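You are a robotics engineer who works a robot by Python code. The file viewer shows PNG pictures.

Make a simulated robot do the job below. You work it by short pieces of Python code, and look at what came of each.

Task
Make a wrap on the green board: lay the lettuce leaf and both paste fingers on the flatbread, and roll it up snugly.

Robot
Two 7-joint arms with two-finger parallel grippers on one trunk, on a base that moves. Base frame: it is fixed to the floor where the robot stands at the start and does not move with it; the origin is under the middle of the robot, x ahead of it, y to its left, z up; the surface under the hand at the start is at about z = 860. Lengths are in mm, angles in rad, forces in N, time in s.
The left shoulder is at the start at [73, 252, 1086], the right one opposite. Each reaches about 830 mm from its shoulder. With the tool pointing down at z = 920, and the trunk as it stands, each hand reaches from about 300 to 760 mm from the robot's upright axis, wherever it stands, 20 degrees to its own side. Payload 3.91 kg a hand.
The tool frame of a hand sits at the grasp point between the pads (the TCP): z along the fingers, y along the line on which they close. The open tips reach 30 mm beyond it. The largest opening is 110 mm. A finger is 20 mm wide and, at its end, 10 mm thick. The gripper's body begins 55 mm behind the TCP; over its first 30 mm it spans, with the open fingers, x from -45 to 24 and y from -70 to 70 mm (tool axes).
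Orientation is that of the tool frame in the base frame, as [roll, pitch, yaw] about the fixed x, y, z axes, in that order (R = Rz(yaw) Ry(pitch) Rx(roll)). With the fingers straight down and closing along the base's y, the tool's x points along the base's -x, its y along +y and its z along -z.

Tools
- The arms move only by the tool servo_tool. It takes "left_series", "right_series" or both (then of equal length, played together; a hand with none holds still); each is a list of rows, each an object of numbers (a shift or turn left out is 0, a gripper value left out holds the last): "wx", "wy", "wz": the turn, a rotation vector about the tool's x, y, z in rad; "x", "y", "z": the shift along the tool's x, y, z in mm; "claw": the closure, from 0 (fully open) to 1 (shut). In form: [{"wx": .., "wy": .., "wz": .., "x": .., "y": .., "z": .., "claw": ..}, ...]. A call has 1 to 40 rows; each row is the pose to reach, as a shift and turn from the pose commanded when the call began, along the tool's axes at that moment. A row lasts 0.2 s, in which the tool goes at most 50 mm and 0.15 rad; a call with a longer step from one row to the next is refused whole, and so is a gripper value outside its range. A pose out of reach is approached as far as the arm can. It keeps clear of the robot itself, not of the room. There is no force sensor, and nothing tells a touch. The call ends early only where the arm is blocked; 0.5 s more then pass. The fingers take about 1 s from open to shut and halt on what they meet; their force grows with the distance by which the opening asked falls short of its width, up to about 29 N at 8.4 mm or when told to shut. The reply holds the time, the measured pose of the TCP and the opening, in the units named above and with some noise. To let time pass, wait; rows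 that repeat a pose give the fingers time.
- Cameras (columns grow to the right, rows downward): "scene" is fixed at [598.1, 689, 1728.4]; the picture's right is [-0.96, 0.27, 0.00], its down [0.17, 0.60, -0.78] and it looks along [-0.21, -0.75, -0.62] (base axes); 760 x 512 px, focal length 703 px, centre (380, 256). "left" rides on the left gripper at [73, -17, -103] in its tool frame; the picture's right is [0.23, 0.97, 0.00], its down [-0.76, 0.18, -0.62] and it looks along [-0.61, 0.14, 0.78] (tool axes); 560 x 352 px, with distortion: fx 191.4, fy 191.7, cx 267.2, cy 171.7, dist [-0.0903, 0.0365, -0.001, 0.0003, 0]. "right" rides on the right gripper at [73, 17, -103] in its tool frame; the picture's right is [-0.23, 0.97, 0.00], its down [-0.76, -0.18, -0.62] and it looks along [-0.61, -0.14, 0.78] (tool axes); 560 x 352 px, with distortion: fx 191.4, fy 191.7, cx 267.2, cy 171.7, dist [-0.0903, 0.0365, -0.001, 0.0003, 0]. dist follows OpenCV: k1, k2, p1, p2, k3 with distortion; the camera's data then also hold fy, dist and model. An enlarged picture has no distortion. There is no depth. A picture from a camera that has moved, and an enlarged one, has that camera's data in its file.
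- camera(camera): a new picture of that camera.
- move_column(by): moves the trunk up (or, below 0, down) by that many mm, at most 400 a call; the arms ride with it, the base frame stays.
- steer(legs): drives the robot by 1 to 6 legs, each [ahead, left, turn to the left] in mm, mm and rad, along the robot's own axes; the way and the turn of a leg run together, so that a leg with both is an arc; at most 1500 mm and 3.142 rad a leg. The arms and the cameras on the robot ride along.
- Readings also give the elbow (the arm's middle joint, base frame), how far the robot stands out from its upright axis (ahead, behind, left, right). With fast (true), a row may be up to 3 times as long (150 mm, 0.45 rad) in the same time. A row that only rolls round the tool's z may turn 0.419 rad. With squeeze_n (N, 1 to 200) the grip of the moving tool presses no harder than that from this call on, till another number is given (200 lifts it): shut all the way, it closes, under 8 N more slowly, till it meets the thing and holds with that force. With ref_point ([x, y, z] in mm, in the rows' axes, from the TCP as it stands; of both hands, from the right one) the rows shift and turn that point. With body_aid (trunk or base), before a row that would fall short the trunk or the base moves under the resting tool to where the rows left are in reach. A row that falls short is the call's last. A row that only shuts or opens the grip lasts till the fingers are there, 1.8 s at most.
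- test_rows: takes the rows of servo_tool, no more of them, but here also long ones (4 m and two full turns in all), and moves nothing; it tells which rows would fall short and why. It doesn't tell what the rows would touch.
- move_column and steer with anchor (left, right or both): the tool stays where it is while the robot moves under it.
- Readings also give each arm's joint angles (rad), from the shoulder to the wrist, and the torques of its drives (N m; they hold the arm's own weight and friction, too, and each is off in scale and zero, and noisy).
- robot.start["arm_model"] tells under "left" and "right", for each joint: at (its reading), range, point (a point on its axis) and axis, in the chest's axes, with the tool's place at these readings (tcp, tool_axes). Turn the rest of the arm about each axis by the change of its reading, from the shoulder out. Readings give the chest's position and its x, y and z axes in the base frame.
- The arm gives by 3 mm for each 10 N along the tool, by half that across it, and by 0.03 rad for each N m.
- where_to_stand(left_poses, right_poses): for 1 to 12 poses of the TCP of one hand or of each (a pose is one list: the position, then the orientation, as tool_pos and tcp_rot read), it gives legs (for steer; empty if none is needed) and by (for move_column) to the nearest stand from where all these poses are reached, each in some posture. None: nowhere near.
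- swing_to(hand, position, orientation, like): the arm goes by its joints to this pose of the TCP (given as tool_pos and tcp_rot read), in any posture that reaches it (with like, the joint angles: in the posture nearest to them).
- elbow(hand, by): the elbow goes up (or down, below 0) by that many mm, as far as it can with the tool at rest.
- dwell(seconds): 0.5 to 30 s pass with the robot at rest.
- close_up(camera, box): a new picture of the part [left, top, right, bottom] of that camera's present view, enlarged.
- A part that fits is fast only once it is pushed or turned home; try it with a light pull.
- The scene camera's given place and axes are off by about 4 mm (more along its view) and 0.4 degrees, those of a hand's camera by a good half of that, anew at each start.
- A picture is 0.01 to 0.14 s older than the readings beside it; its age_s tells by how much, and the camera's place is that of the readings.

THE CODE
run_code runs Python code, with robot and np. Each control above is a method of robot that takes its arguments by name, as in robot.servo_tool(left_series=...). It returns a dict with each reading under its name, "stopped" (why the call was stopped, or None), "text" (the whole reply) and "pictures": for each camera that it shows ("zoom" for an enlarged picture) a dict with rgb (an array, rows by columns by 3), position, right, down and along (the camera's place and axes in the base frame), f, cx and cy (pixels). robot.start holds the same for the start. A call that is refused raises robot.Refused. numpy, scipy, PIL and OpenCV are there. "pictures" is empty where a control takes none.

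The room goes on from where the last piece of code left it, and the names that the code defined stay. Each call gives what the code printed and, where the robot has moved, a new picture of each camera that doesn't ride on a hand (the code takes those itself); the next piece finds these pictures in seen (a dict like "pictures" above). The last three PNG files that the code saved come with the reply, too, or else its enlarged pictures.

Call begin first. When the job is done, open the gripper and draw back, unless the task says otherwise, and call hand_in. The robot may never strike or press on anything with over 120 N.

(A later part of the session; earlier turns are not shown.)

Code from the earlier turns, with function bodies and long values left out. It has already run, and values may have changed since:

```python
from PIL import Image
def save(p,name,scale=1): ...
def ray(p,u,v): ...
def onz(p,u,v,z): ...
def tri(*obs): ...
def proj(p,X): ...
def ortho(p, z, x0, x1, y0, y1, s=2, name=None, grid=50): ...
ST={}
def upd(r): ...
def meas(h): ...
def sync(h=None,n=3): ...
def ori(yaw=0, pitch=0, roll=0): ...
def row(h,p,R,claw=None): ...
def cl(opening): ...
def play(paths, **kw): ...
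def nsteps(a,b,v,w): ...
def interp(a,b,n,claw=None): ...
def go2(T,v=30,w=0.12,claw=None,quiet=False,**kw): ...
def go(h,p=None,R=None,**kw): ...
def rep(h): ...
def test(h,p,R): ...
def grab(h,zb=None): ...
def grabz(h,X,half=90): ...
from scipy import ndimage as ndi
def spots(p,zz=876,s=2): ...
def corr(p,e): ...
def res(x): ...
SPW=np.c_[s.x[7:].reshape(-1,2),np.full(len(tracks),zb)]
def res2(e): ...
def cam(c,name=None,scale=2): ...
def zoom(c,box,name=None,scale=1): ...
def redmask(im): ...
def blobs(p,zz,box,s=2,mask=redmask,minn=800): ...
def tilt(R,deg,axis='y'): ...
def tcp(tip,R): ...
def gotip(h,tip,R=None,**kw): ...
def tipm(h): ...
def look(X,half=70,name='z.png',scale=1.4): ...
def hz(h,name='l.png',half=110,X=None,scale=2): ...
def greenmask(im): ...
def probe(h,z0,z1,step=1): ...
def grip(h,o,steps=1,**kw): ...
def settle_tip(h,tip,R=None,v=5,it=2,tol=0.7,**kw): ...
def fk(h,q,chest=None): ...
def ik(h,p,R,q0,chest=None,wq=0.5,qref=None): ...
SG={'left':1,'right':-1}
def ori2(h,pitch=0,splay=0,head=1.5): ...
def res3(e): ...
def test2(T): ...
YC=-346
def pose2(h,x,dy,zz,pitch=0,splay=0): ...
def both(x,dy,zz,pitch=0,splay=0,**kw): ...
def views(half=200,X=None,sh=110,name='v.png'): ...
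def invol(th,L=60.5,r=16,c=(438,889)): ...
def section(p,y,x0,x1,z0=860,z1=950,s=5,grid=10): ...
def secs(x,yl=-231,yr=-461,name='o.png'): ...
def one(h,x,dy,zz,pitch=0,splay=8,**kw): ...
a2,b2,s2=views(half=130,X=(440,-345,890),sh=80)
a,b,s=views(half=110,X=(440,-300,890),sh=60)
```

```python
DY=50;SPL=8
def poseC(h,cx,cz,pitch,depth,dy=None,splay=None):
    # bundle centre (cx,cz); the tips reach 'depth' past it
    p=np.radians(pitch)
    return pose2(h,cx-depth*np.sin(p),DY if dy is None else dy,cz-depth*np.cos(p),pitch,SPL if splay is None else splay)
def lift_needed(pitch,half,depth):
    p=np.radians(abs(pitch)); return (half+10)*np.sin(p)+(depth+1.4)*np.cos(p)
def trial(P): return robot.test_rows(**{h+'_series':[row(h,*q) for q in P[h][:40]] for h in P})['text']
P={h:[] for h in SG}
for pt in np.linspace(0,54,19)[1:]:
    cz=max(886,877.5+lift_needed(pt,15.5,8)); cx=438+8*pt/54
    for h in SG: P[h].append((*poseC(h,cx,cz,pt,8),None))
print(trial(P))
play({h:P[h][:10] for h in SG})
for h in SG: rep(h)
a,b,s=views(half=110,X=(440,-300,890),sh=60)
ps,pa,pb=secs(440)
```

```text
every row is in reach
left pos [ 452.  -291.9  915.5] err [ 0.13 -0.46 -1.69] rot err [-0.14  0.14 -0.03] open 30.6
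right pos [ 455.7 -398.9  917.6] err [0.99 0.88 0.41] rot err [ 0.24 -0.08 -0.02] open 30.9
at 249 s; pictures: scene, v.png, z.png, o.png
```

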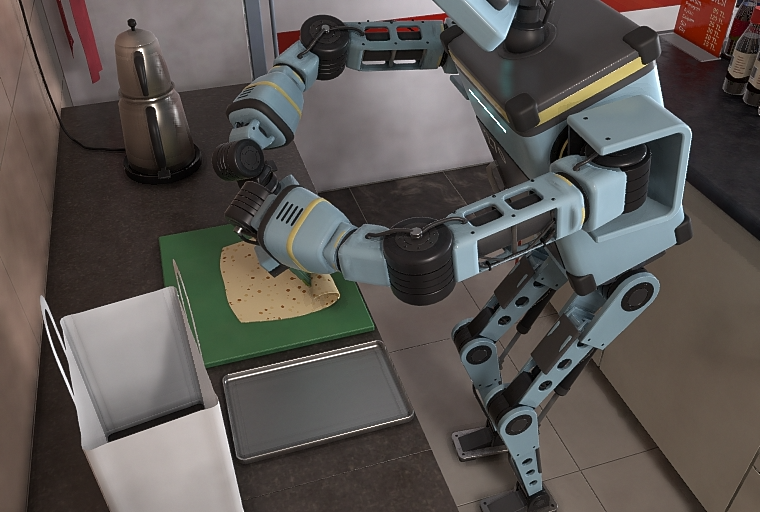

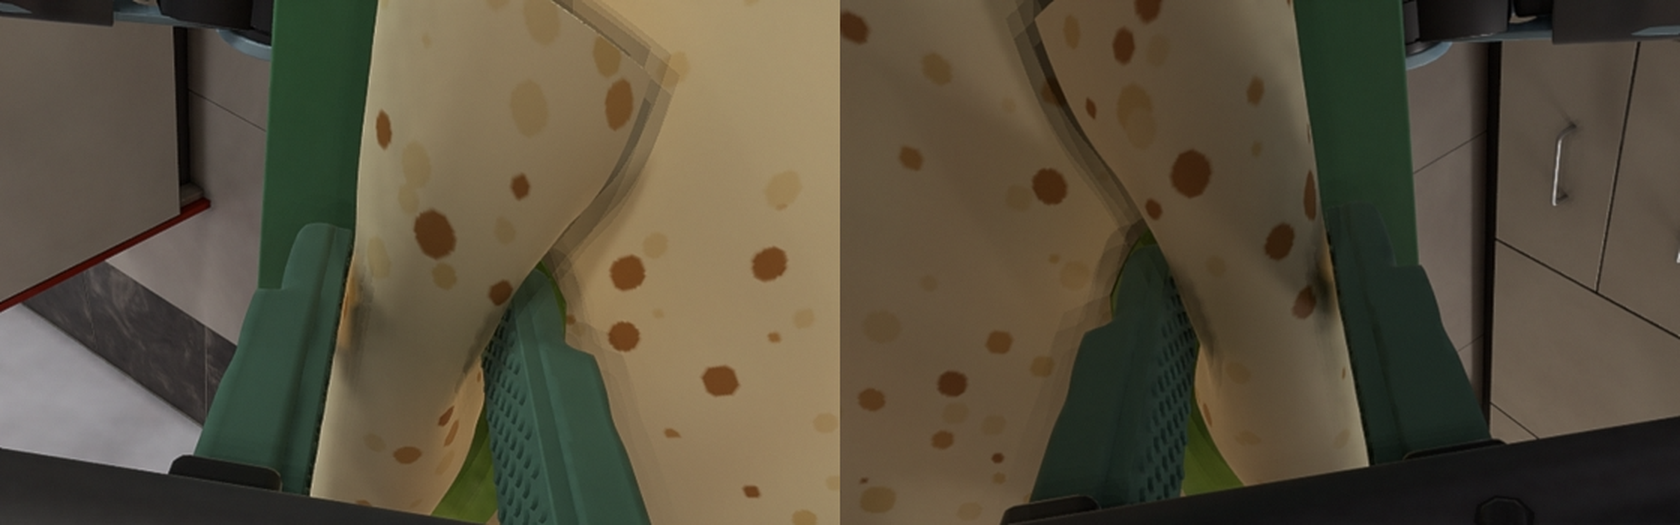

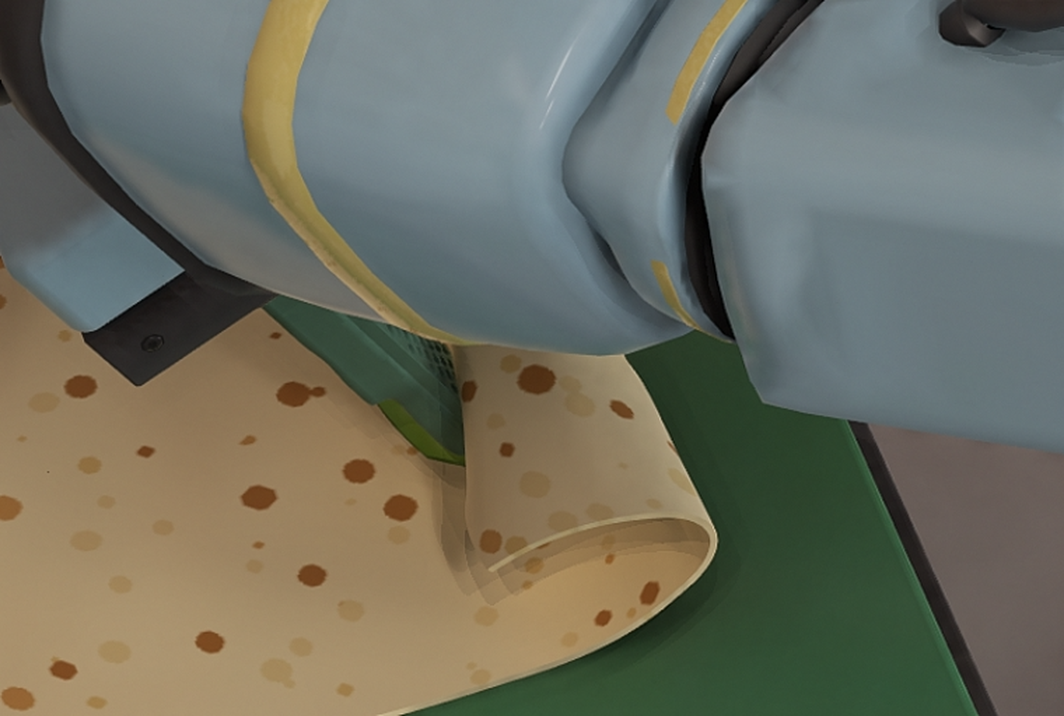

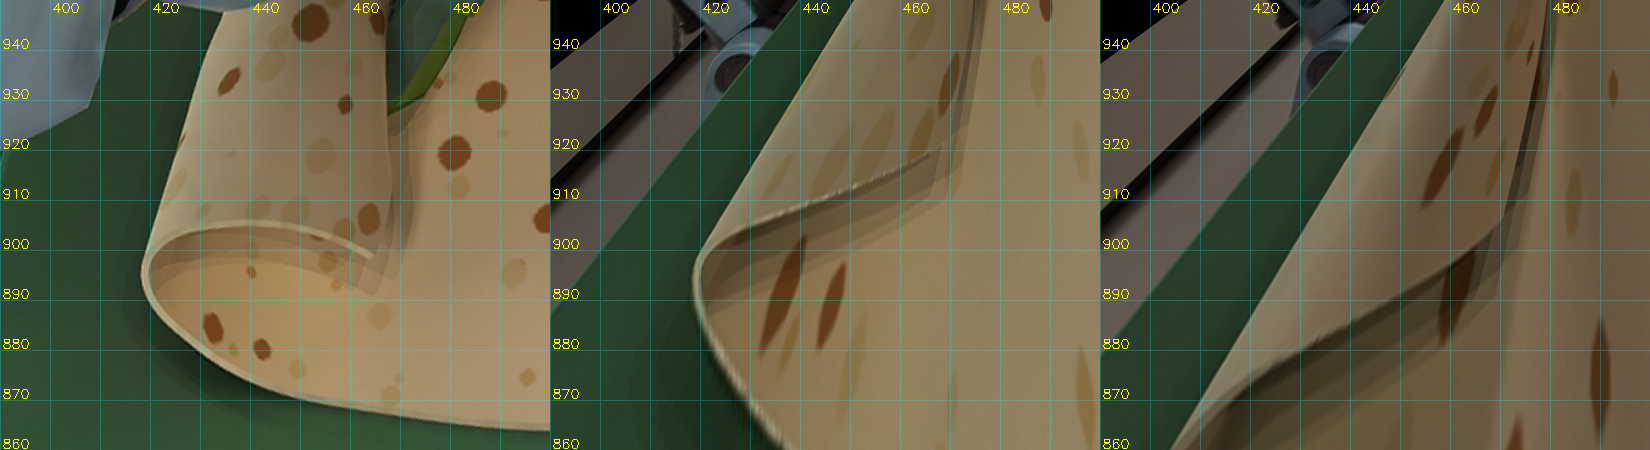

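```python
play({h:P[h][10:] for h in SG})
for h in SG: rep(h)
a,b,s=views(half=110,X=(440,-300,890),sh=60)
ps,pa,pb=secs(440)
```

```text
left pos [ 462.7 -291.7  918.5] err [ 0.56 -0.5   2.09] rot err [-0.19  0.06 -0.19] open 29.5
right pos [ 466.8 -397.9  915.4] err [ 1.83  1.64 -1.01] rot err [ 0.01 -1.92 -0.11] open 30.2
at 252 s; pictures: scene, v.png, z.png, o.png
```

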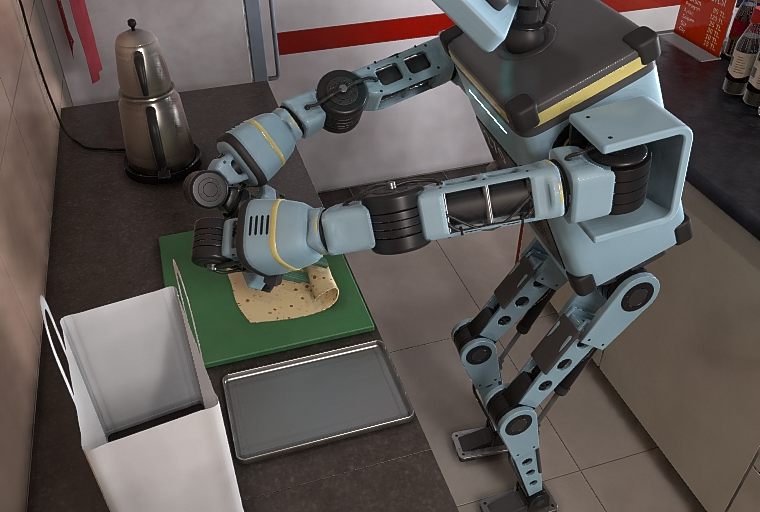

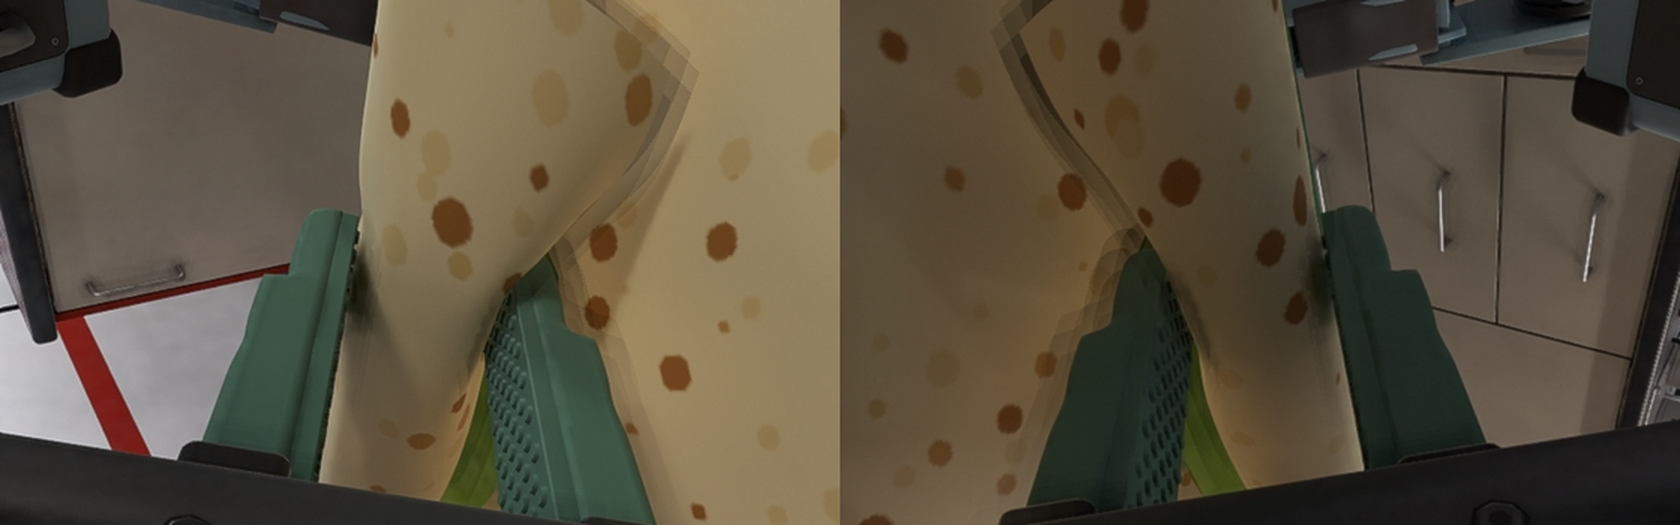

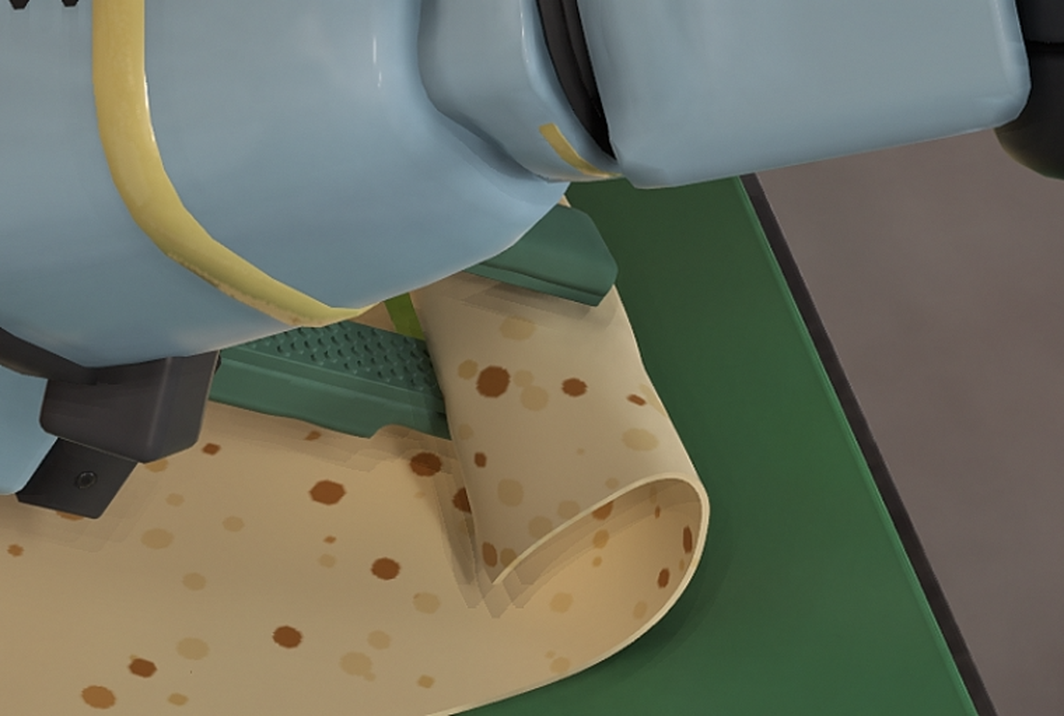

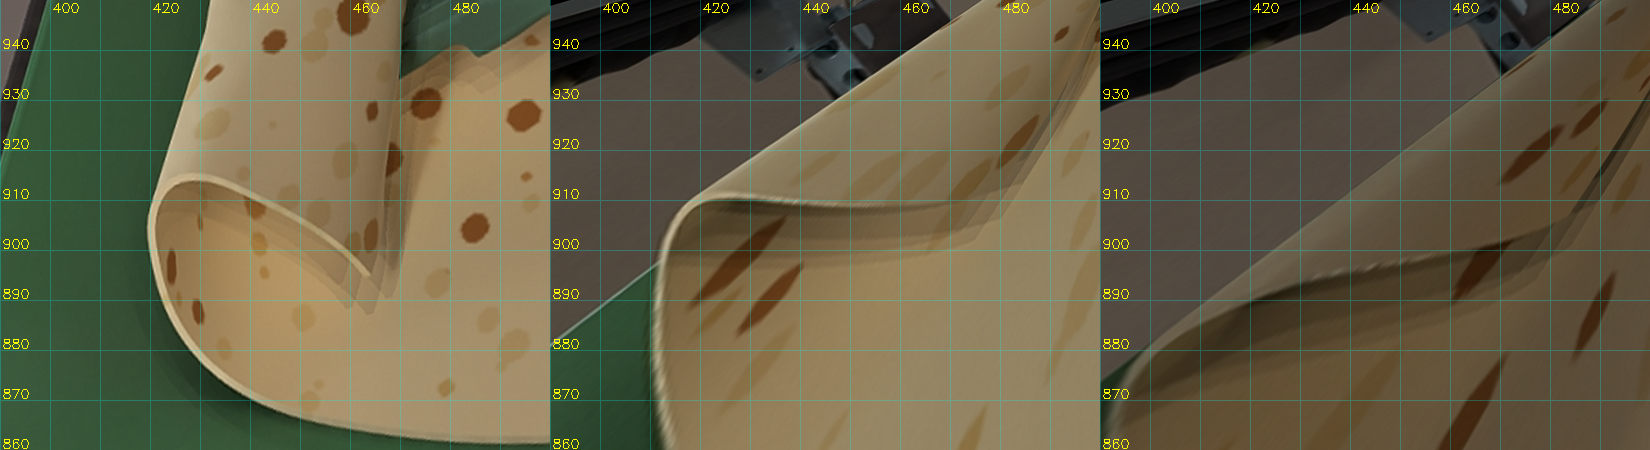

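```python
def poseF(h,Fx,Fz,pitch,opening,dy=None,splay=None):
    p=np.radians(pitch); o=opening/2
    return (*pose2(h,Fx-o*np.cos(p),DY if dy is None else dy,Fz+o*np.sin(p),pitch,SPL if splay is None else splay),cl(opening))
def keyF(h,keys,n):
    K=np.array(keys,float); t=np.linspace(0,len(K)-1,n+1)[1:]
    return [poseF(h,*[np.interp(u,np.arange(len(K)),K[:,j]) for j in range(4)]) for u in t]
Pl=keyF('left',[(448.3,886.8,54,33),(456,886.8,48,44),(464,886,35,52),(469,884,20,56)],12)
play({'left':Pl}); rep('left'); rep('right')
a,b,s=views(half=110,X=(440,-300,890),sh=60)
ps,pa,pb=secs(440)
```

```text
left pos [ 451.6 -292.1  921.6] err [ 0.17 -0.54  0.11] rot err [-0.1  -0.1  -0.33] open 56.7
right pos [ 466.4 -398.3  915.1] err [ 1.43  1.24 -1.31] rot err [ 0.35 -2.07 -0.01] open 30.1
at 255 s; pictures: scene, v.png, z.png, o.png
```

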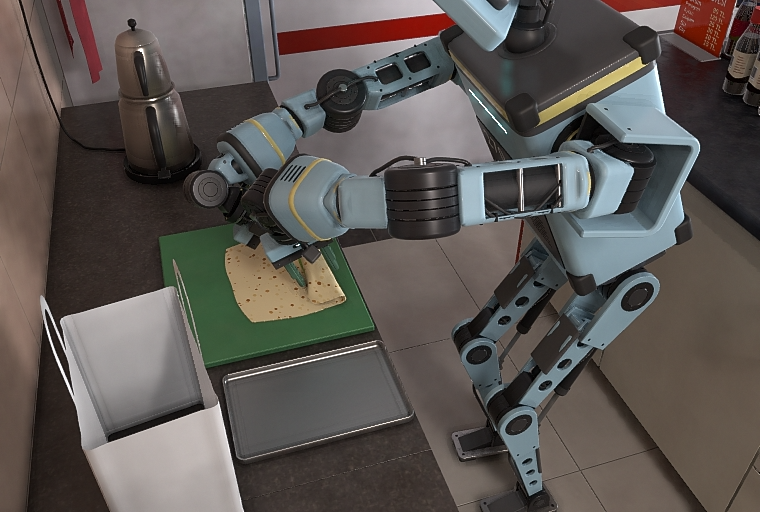

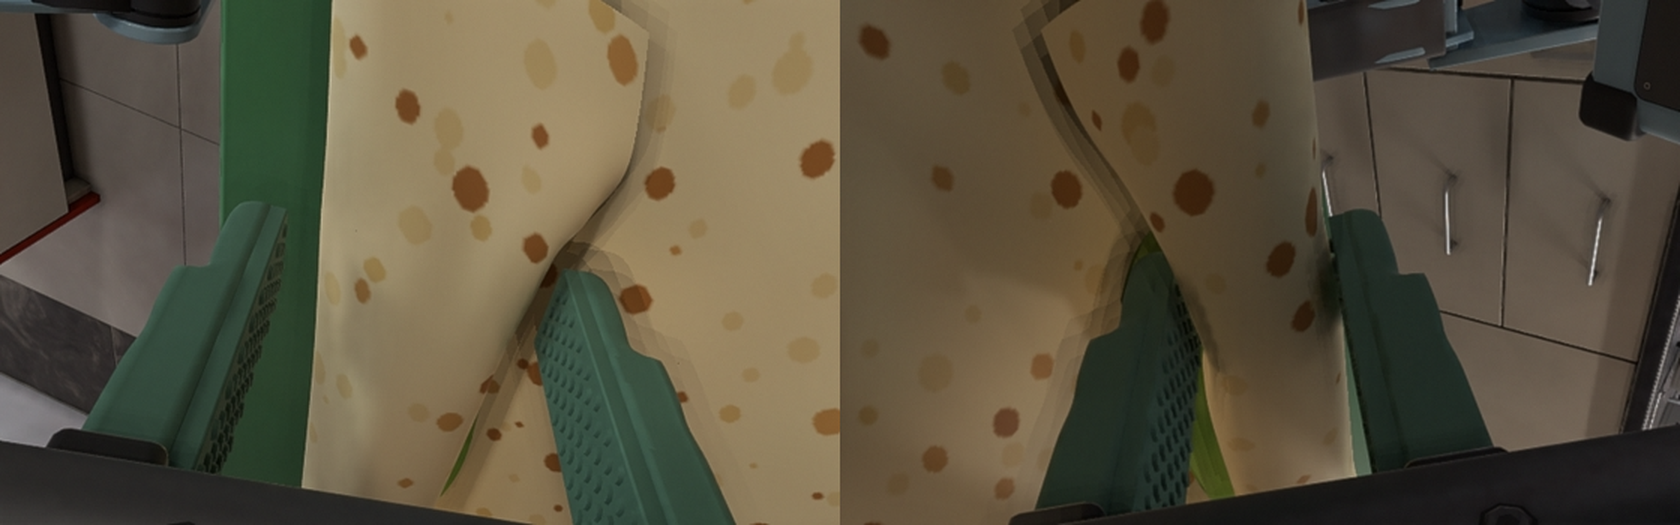

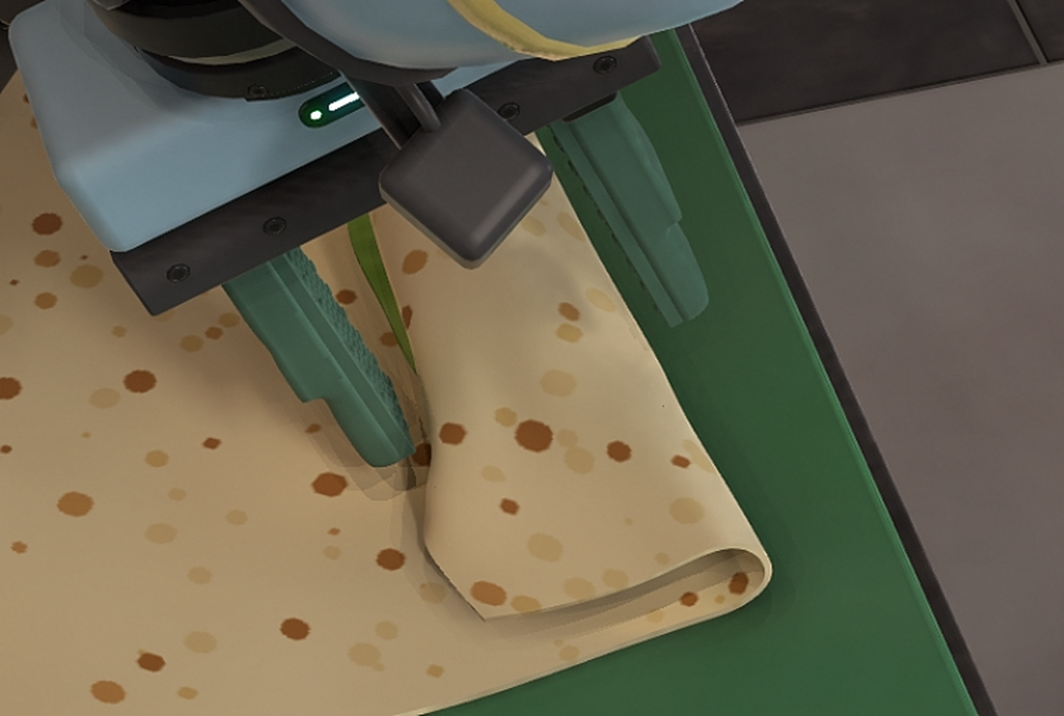

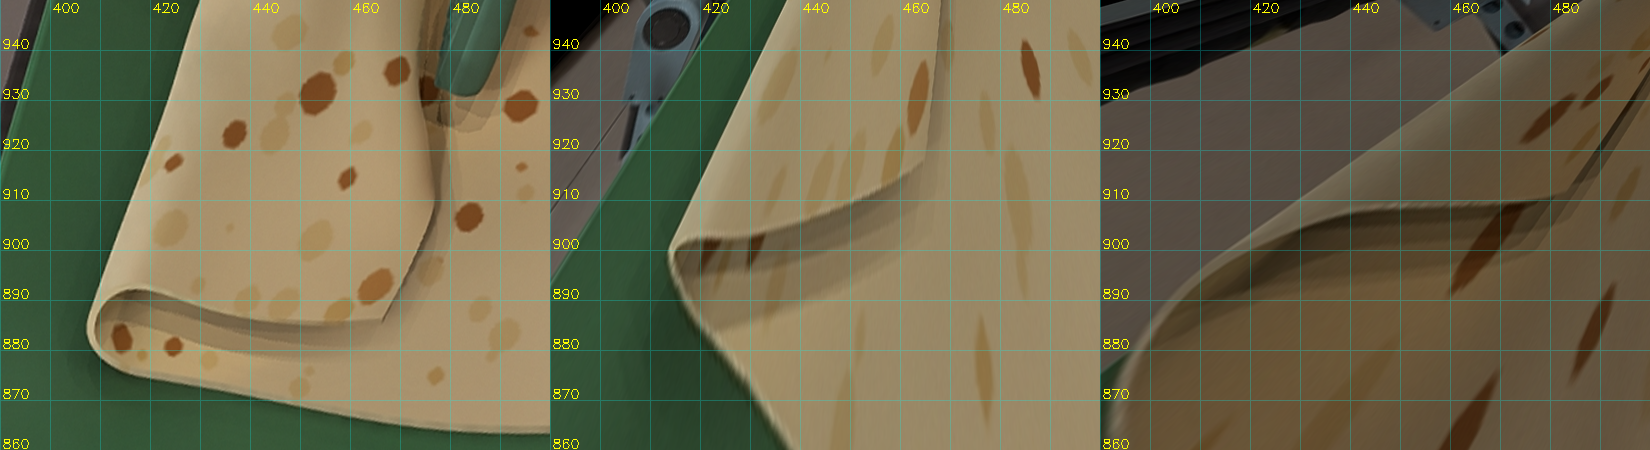

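```python
for us,ul in [((534,435),(470,189)),((619,452),(407,106)),((453,434),(535,248)),((509,507),(541,135)),((680,461),(358,46)),((569,312),(362,291)),((569,332),(374,269)),((415,261),(450,422)),((558,382),(414,225)),((598,298),(333,292)),((488,594),(622,60)),((545,546),(540,63)),((506,417),(481,228))]:
    print(us,tri((s,us[0]/1.4,us[1]/1.4),(a,ul[0]/1.5,ul[1]/1.5)))
Rv=ori2('left',0,32); 
print(test2({'left':(tcp((440,-90,900),Rv),Rv)}))
```

```text
(534, 435) (array([ 446.1, -274. ,  894.4]), [0.1, 0.1])
(619, 452) (array([ 430.6, -263.1,  895.1]), [0.3, 0.3])
(453, 434) (array([ 461.8, -281.3,  892.4]), [0.1, 0.1])
(509, 507) (array([ 454.4, -262.2,  886.7]), [0.0, 0.0])
(680, 461) (array([ 419.5, -256.1,  895.8]), [0.2, 0.2])
(569, 312) (array([ 431.8, -303. ,  900.8]), [0.3, 0.3])
(569, 332) (array([ 433.5, -295.4,  901.8]), [0.3, 0.3])
(415, 261) (array([ 459.9, -327.7,  901.9]), [0.5, 0.5])
(558, 382) (array([ 438.6, -283.2,  899.4]), [0.2, 0.2])
(598, 298) (array([ 424.4, -309. ,  898.3]), [0.4, 0.4])
(488, 594) (array([ 462.4, -247.9,  877.4]), [0.1, 0.1])
(545, 546) (array([ 449.4, -251.3,  884.2]), [0.1, 0.1])
(506, 417) (array([ 450.6, -280.6,  894.8]), [0.0, 0.0])
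every row is in reach
at 255 s; pictures: scene
```

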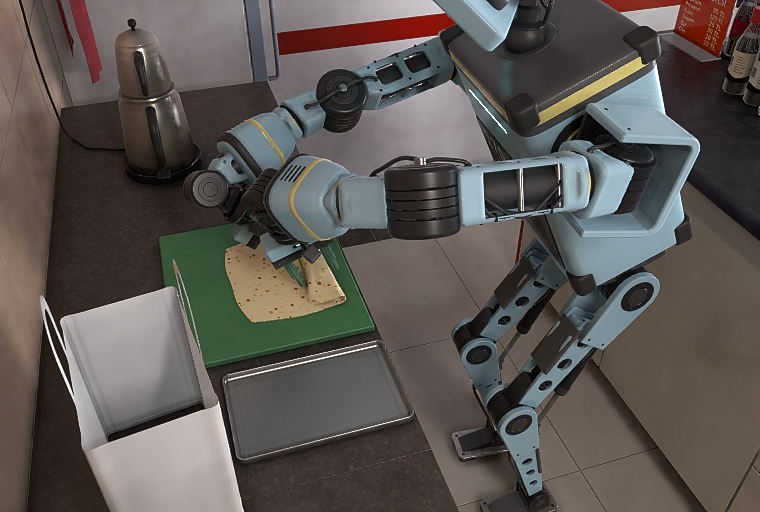

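```python
one('left',440,58,925,0,v=6,w=0.06)
def flat_shift(p,xmin=490,guess=(-70,0)):
    im=ortho(p,874.5,440,680,-480,-210,2,grid=0).astype(float)
    g=im[...,1]; bg=ndi.median_filter(g,size=31); m=(g<0.8*bg)&(im[...,0]>im[...,1]*1.25)
    lab,n=ndi.label(m); Q=[]
    for i in range(1,n+1):
        mm=lab==i
        if 25<mm.sum()<400:
            c=ndi.center_of_mass((bg-g)*mm); Q.append([680-c[0]/2,-210-c[1]/2])
    Q=np.array([q for q in Q if q[0]>xmin]); M=SPW[:,:2]; best=(0,None)
    for dx in np.arange(guess[0]-40,guess[0]+40,1.5):
        for dy in np.arange(guess[1]-12,guess[1]+12,1.5):
            d=np.linalg.norm(Q[:,None]-(M+[dx,dy])[None],axis=2).min(1); sc=np.sum(np.exp(-d**2/12))
            if sc>best[0]: best=(sc,np.array([dx,dy]))
    D=np.linalg.norm(Q[:,None]-(M+best[1])[None],axis=2); k=D.argmin(1); ok=D.min(1)<5
    A=M[k[ok]];B=Q[ok]; a0=A.mean(0);b0=B.mean(0); H=(A-a0).T@(B-b0); th=np.arctan2(H[0,1]-H[1,0],H[0,0]+H[1,1])
    Rr=np.array([[np.cos(th),-np.sin(th)],[np.sin(th),np.cos(th)]]); c=np.array([560,YC])
    return int(ok.sum()),(Rr@(c-a0)+b0-c).round(1),round(np.degrees(th),2)
a,b,s=views(half=200,X=(490,-340,890),sh=100)
print(flat_shift(s),flat_shift(a),flat_shift(b))
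```

```text
left pos [ 438.8 -283.4  954.5] err [ 0.43  0.43 -0.21] rot err [-0.31  0.03 -0.29] open 56.7
(11, array([-70.7,  -3.5]), np.float64(3.59)) (7, array([-69.4,  -4.2]), np.float64(3.66)) (7, array([-69.2,  -1.5]), np.float64(3.93))
at 257 s; pictures: scene, v.png, z.png
```

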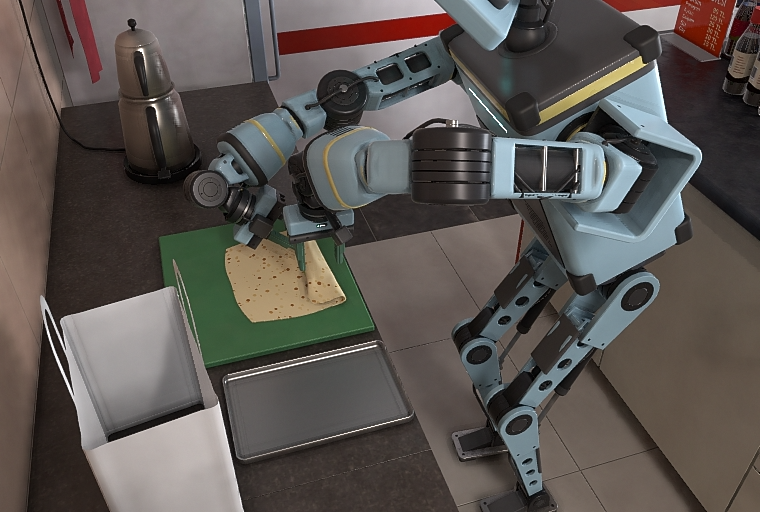

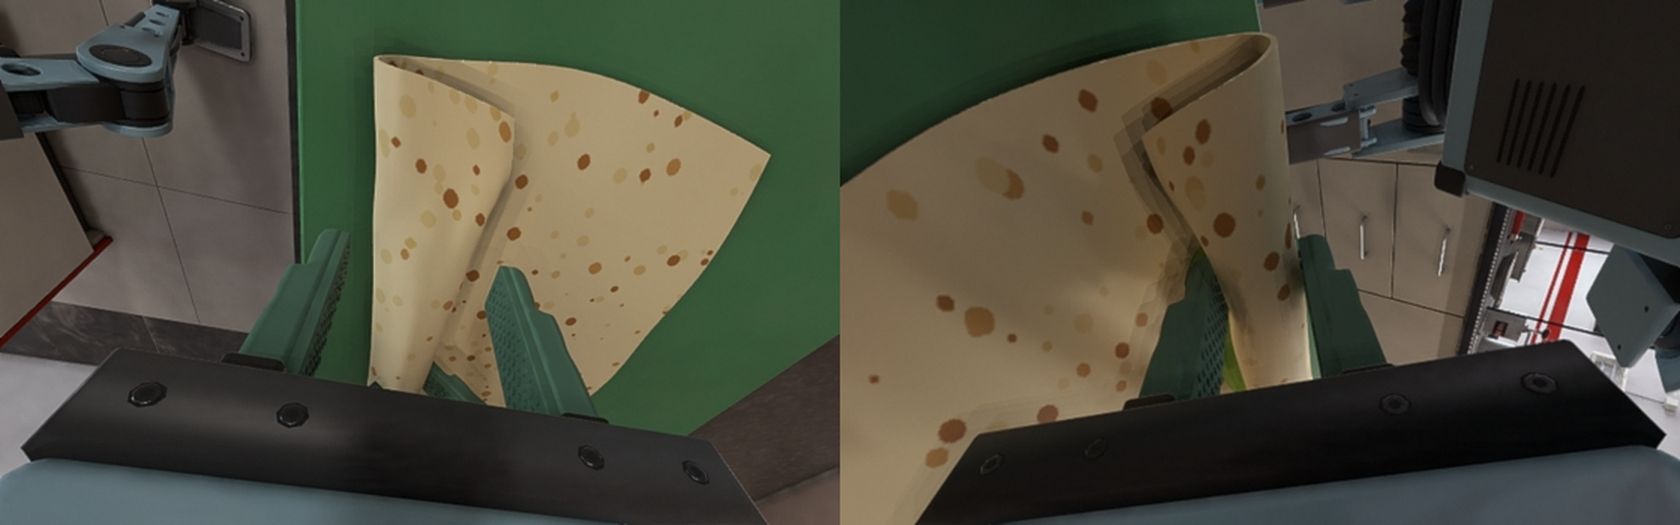

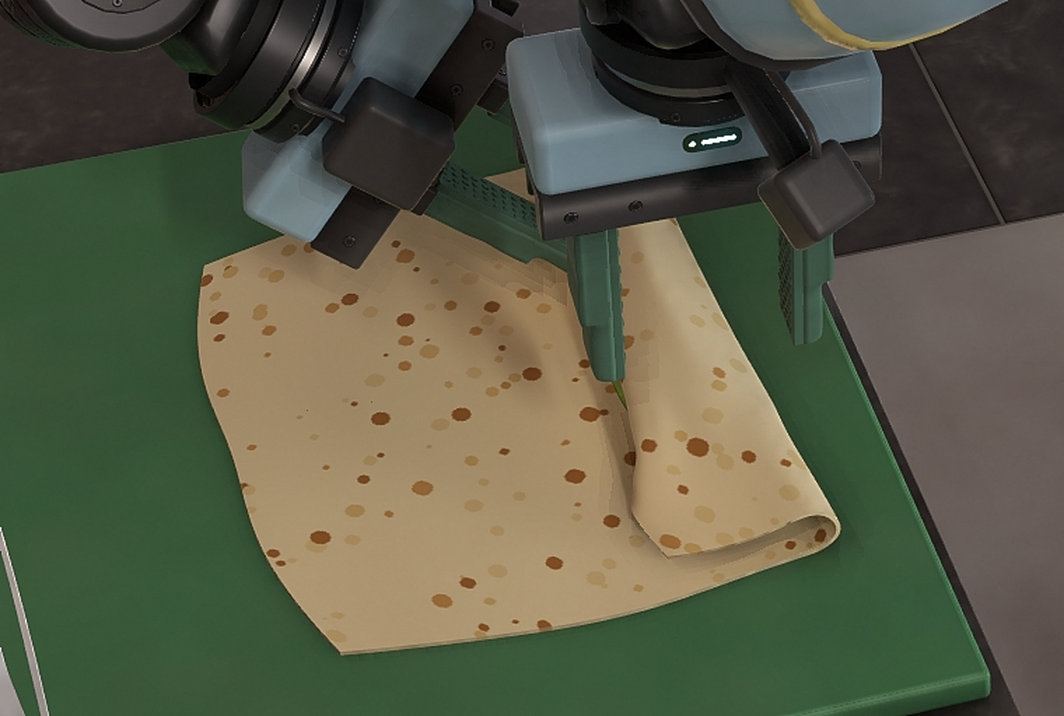

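```python
HEAD=1.5
def pose2(h,x,dy,zz,pitch=0,splay=0):
    R=ori2(h,pitch,splay,HEAD); y=YC+SG[h]*dy
    return tcp((x-(y-YC)*np.tan(np.radians(HEAD)),y,zz),R),R
Pr=[]
for t in np.linspace(0,1,19)[1:]:
    pt=54*(1-t); HEAD=1.5+3*t
    cz=max(886,877.5+lift_needed(pt,15.5,8)); cx=446-8*t-(19.5)*(903.6-cz)/17.6
    Pr.append((*poseC('right',cx,cz,pt,8),None))
play({'right':Pr}); rep('right')
one('left',425,58,925,0,v=8)
a,b,s=views(half=160,X=(450,-320,890),sh=70)
print(flat_shift(s),flat_shift(a),flat_shift(b))
Image.fromarray(np.hstack([ortho(p,890,370,500,-480,-210,3,grid=20) for p in (a,b)])).save('o.png')
```

```text
right pos [ 424.8 -399.7  907.6] err [ 1.04  0.46 -1.01] rot err [ 0.32 -1.6  -0.1 ] open 30.3
left pos [ 419.4 -283.6  956.6] err [-0.71  0.24  1.89] rot err [-0.25  0.02 -0.54] open 56.7
(12, array([-70.9,  -1.6]), np.float64(2.72)) (7, array([-69.3,  -1.6]), np.float64(2.88)) (12, array([-70.9,   1.5]), np.float64(2.75))
at 262 s; pictures: scene, v.png, z.png, o.png
```

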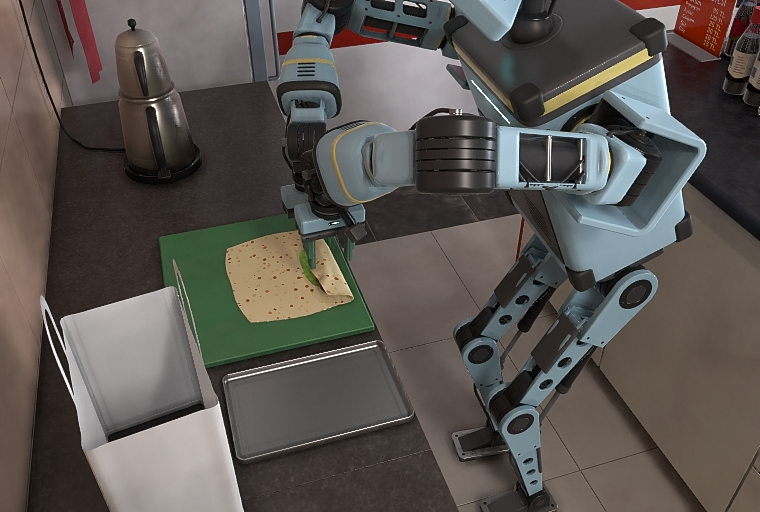

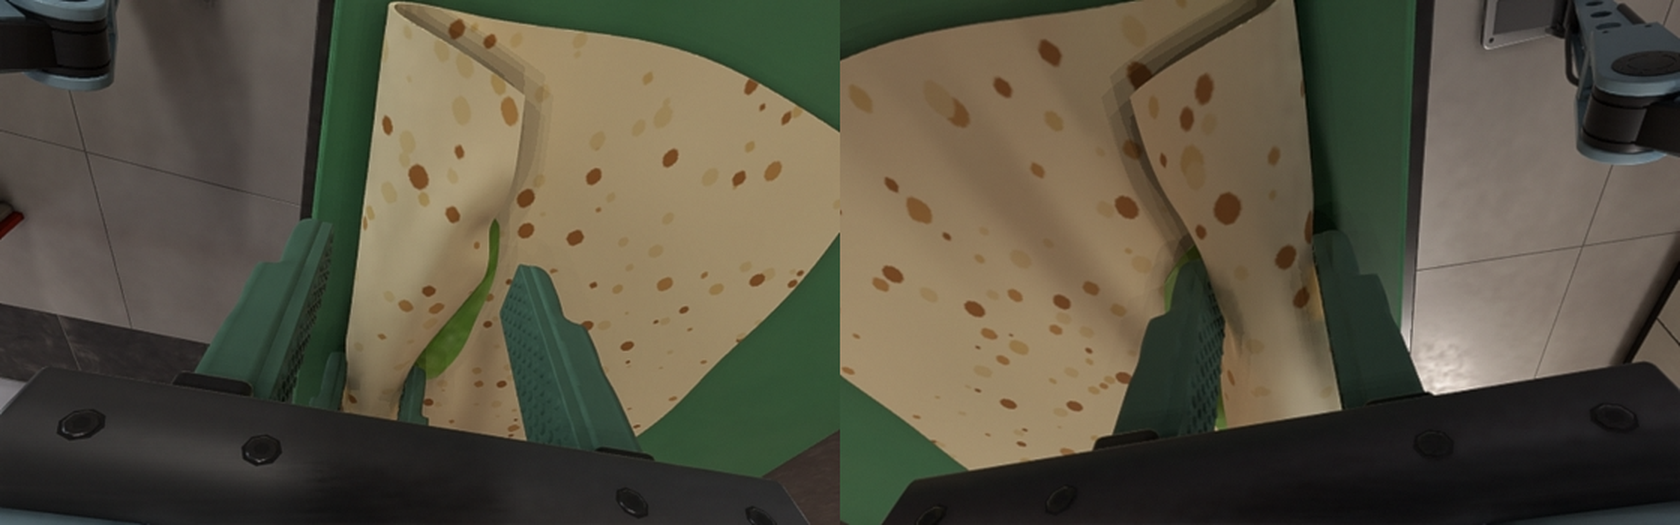

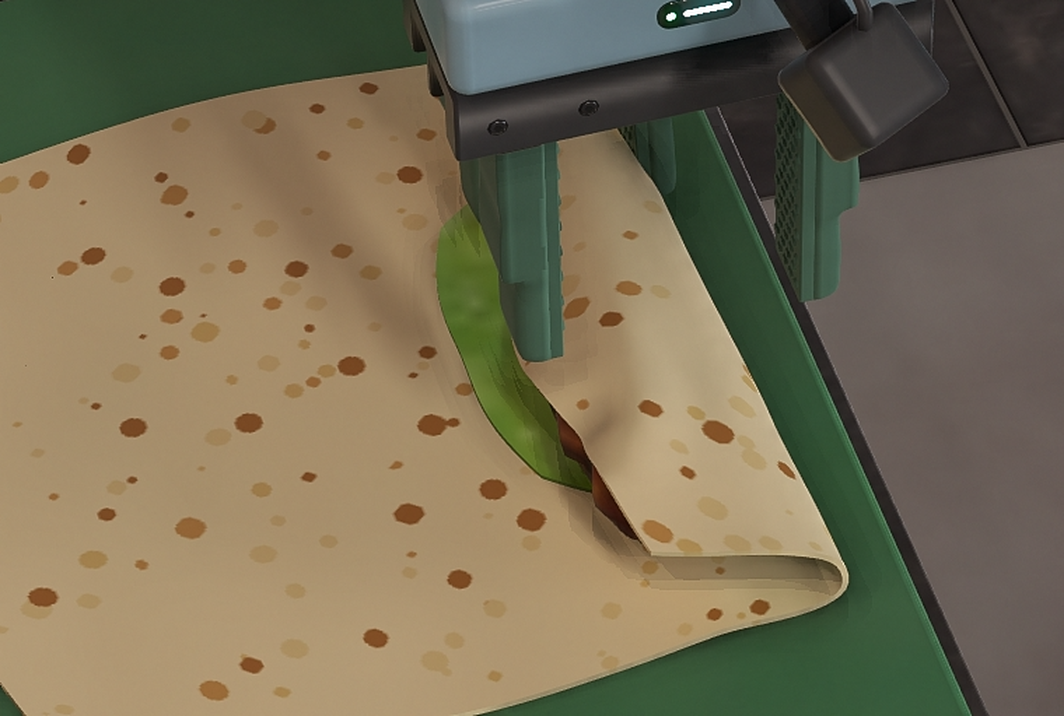

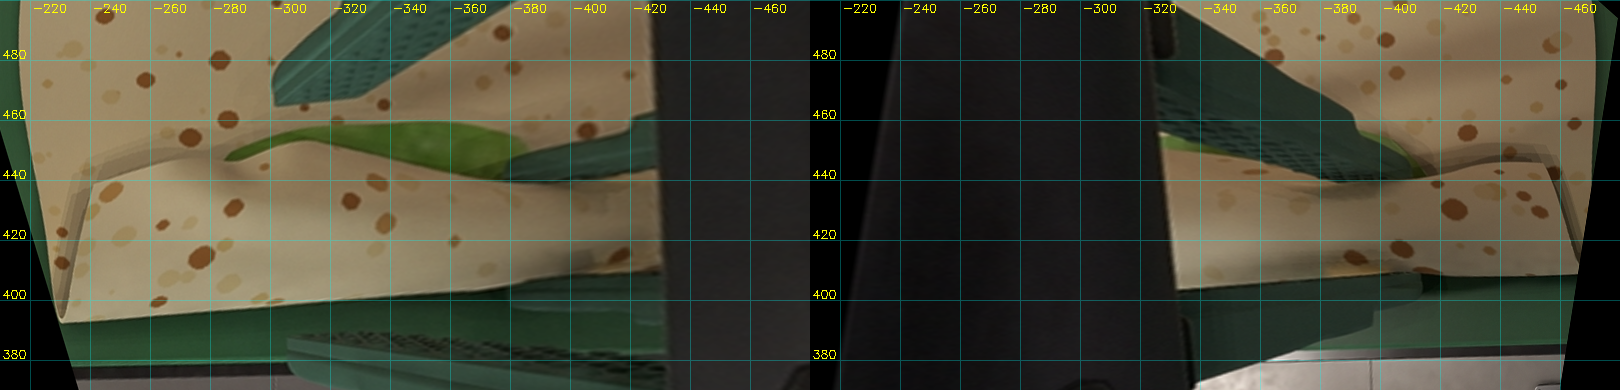

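```python
HEAD=4.3
one('left',470,62,905,35,v=8,w=0.06,claw=cl(60))
a=hz('left','l.png',half=130,X=(435,-295,885)); s=look((440,-290,885),50)
print(ST['left_joint angles'],ST['left_elbow'])
```

```text
left pos [ 482.6 -278.9  929.7] err [ 0.58 -0.34  0.36] rot err [-0.2  -0.08 -0.18] open 59.7
[1.998, 0.131, -2.002, 0.881, 2.393, -1.62, -0.827] [342.2, -77.2, 1171.3]
at 265 s; pictures: scene, l.png, z.png
```

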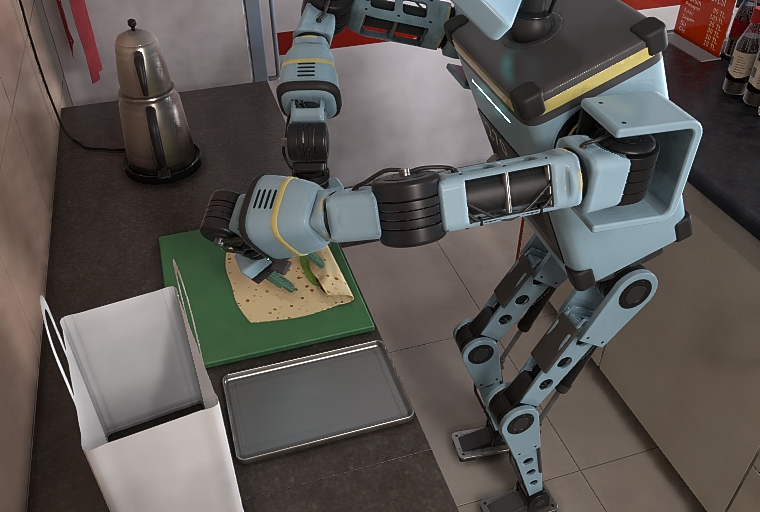

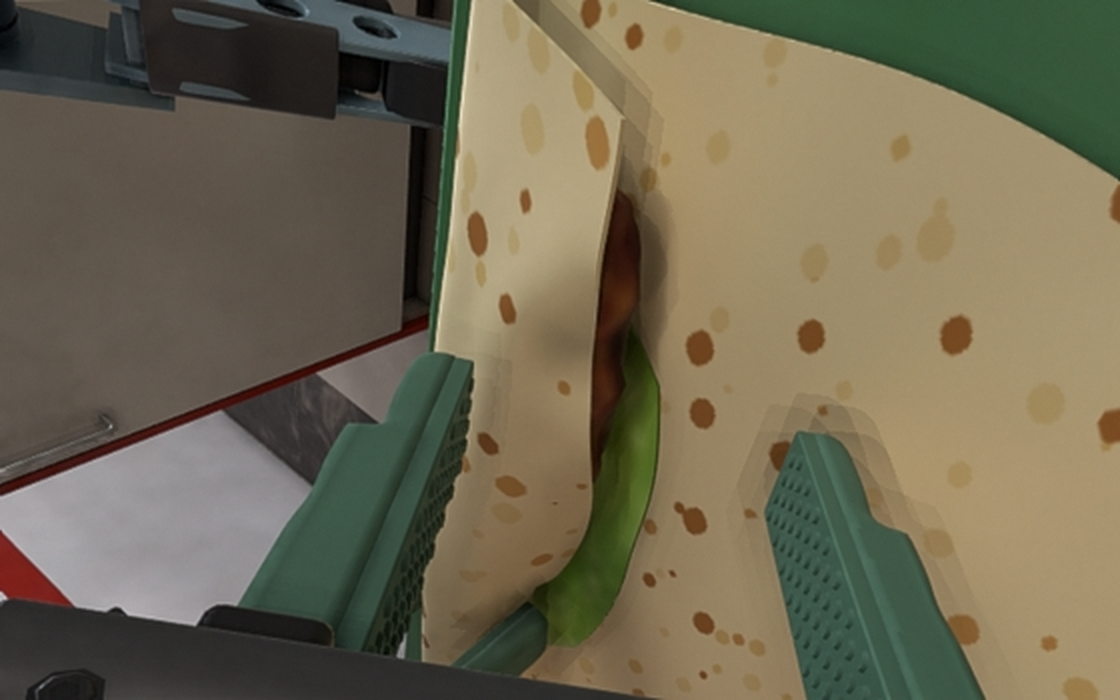

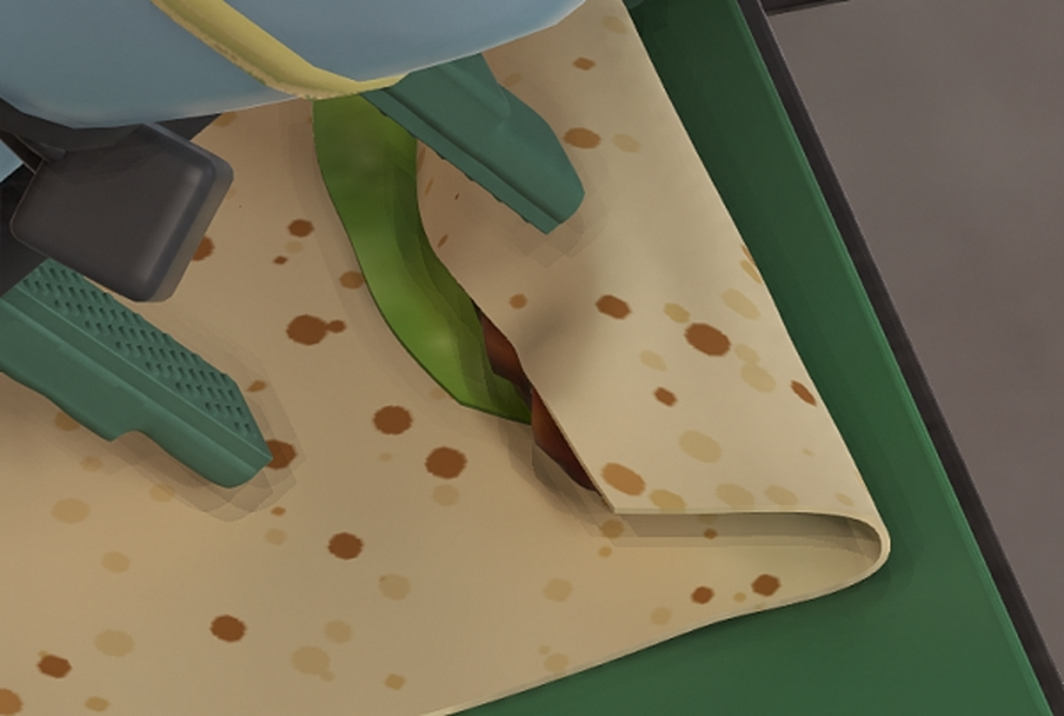

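```python
print([onz(a,u/2,v/2,884) for u,v in [(638,270),(624,380),(622,192)]], onz(s,535/1.4,440/1.4,886), onz(s,492/1.4,365/1.4,886))
Pl=keyF('left',[(498,888,35,60),(470,886.5,44,44),(456,886,44,44)],10); print(trial({'left':Pl}))
play({'left':Pl})
Pl=keyF('left',[(456,886,44,44),(446,886,44,44),(433,888,44,44)],10); play({'left':Pl}); rep('left')
a=hz('left','l0.png',half=130,X=(435,-295,885))
Pl=keyF('left',[(433,888,44,44),(465,892,44,44),(480,905,30,50)],10); play({'left':Pl}); rep('left')
a=hz('left','l.png',half=130,X=(435,-295,885)); s=look((440,-290,885),50)
```

```text
[array([ 444.74, -266.27,  884.  ]), array([ 449.49, -290.71,  884.  ]), array([ 436.48, -254.39,  884.  ])] [ 445.75 -269.38  886.  ] [ 448.66 -290.72  886.  ]
every row is in reach
left pos [ 433.7 -289.9  925.4] err [0.02 0.39 0.75] rot err [-0.28  0.05 -0.25] open 43.6
left pos [ 468.1 -290.8  945.1] err [-0.99 -0.08  1.87] rot err [-0.25  0.06 -0.36] open 49.3
at 273 s; pictures: scene, l0.png, l.png, z.png
```

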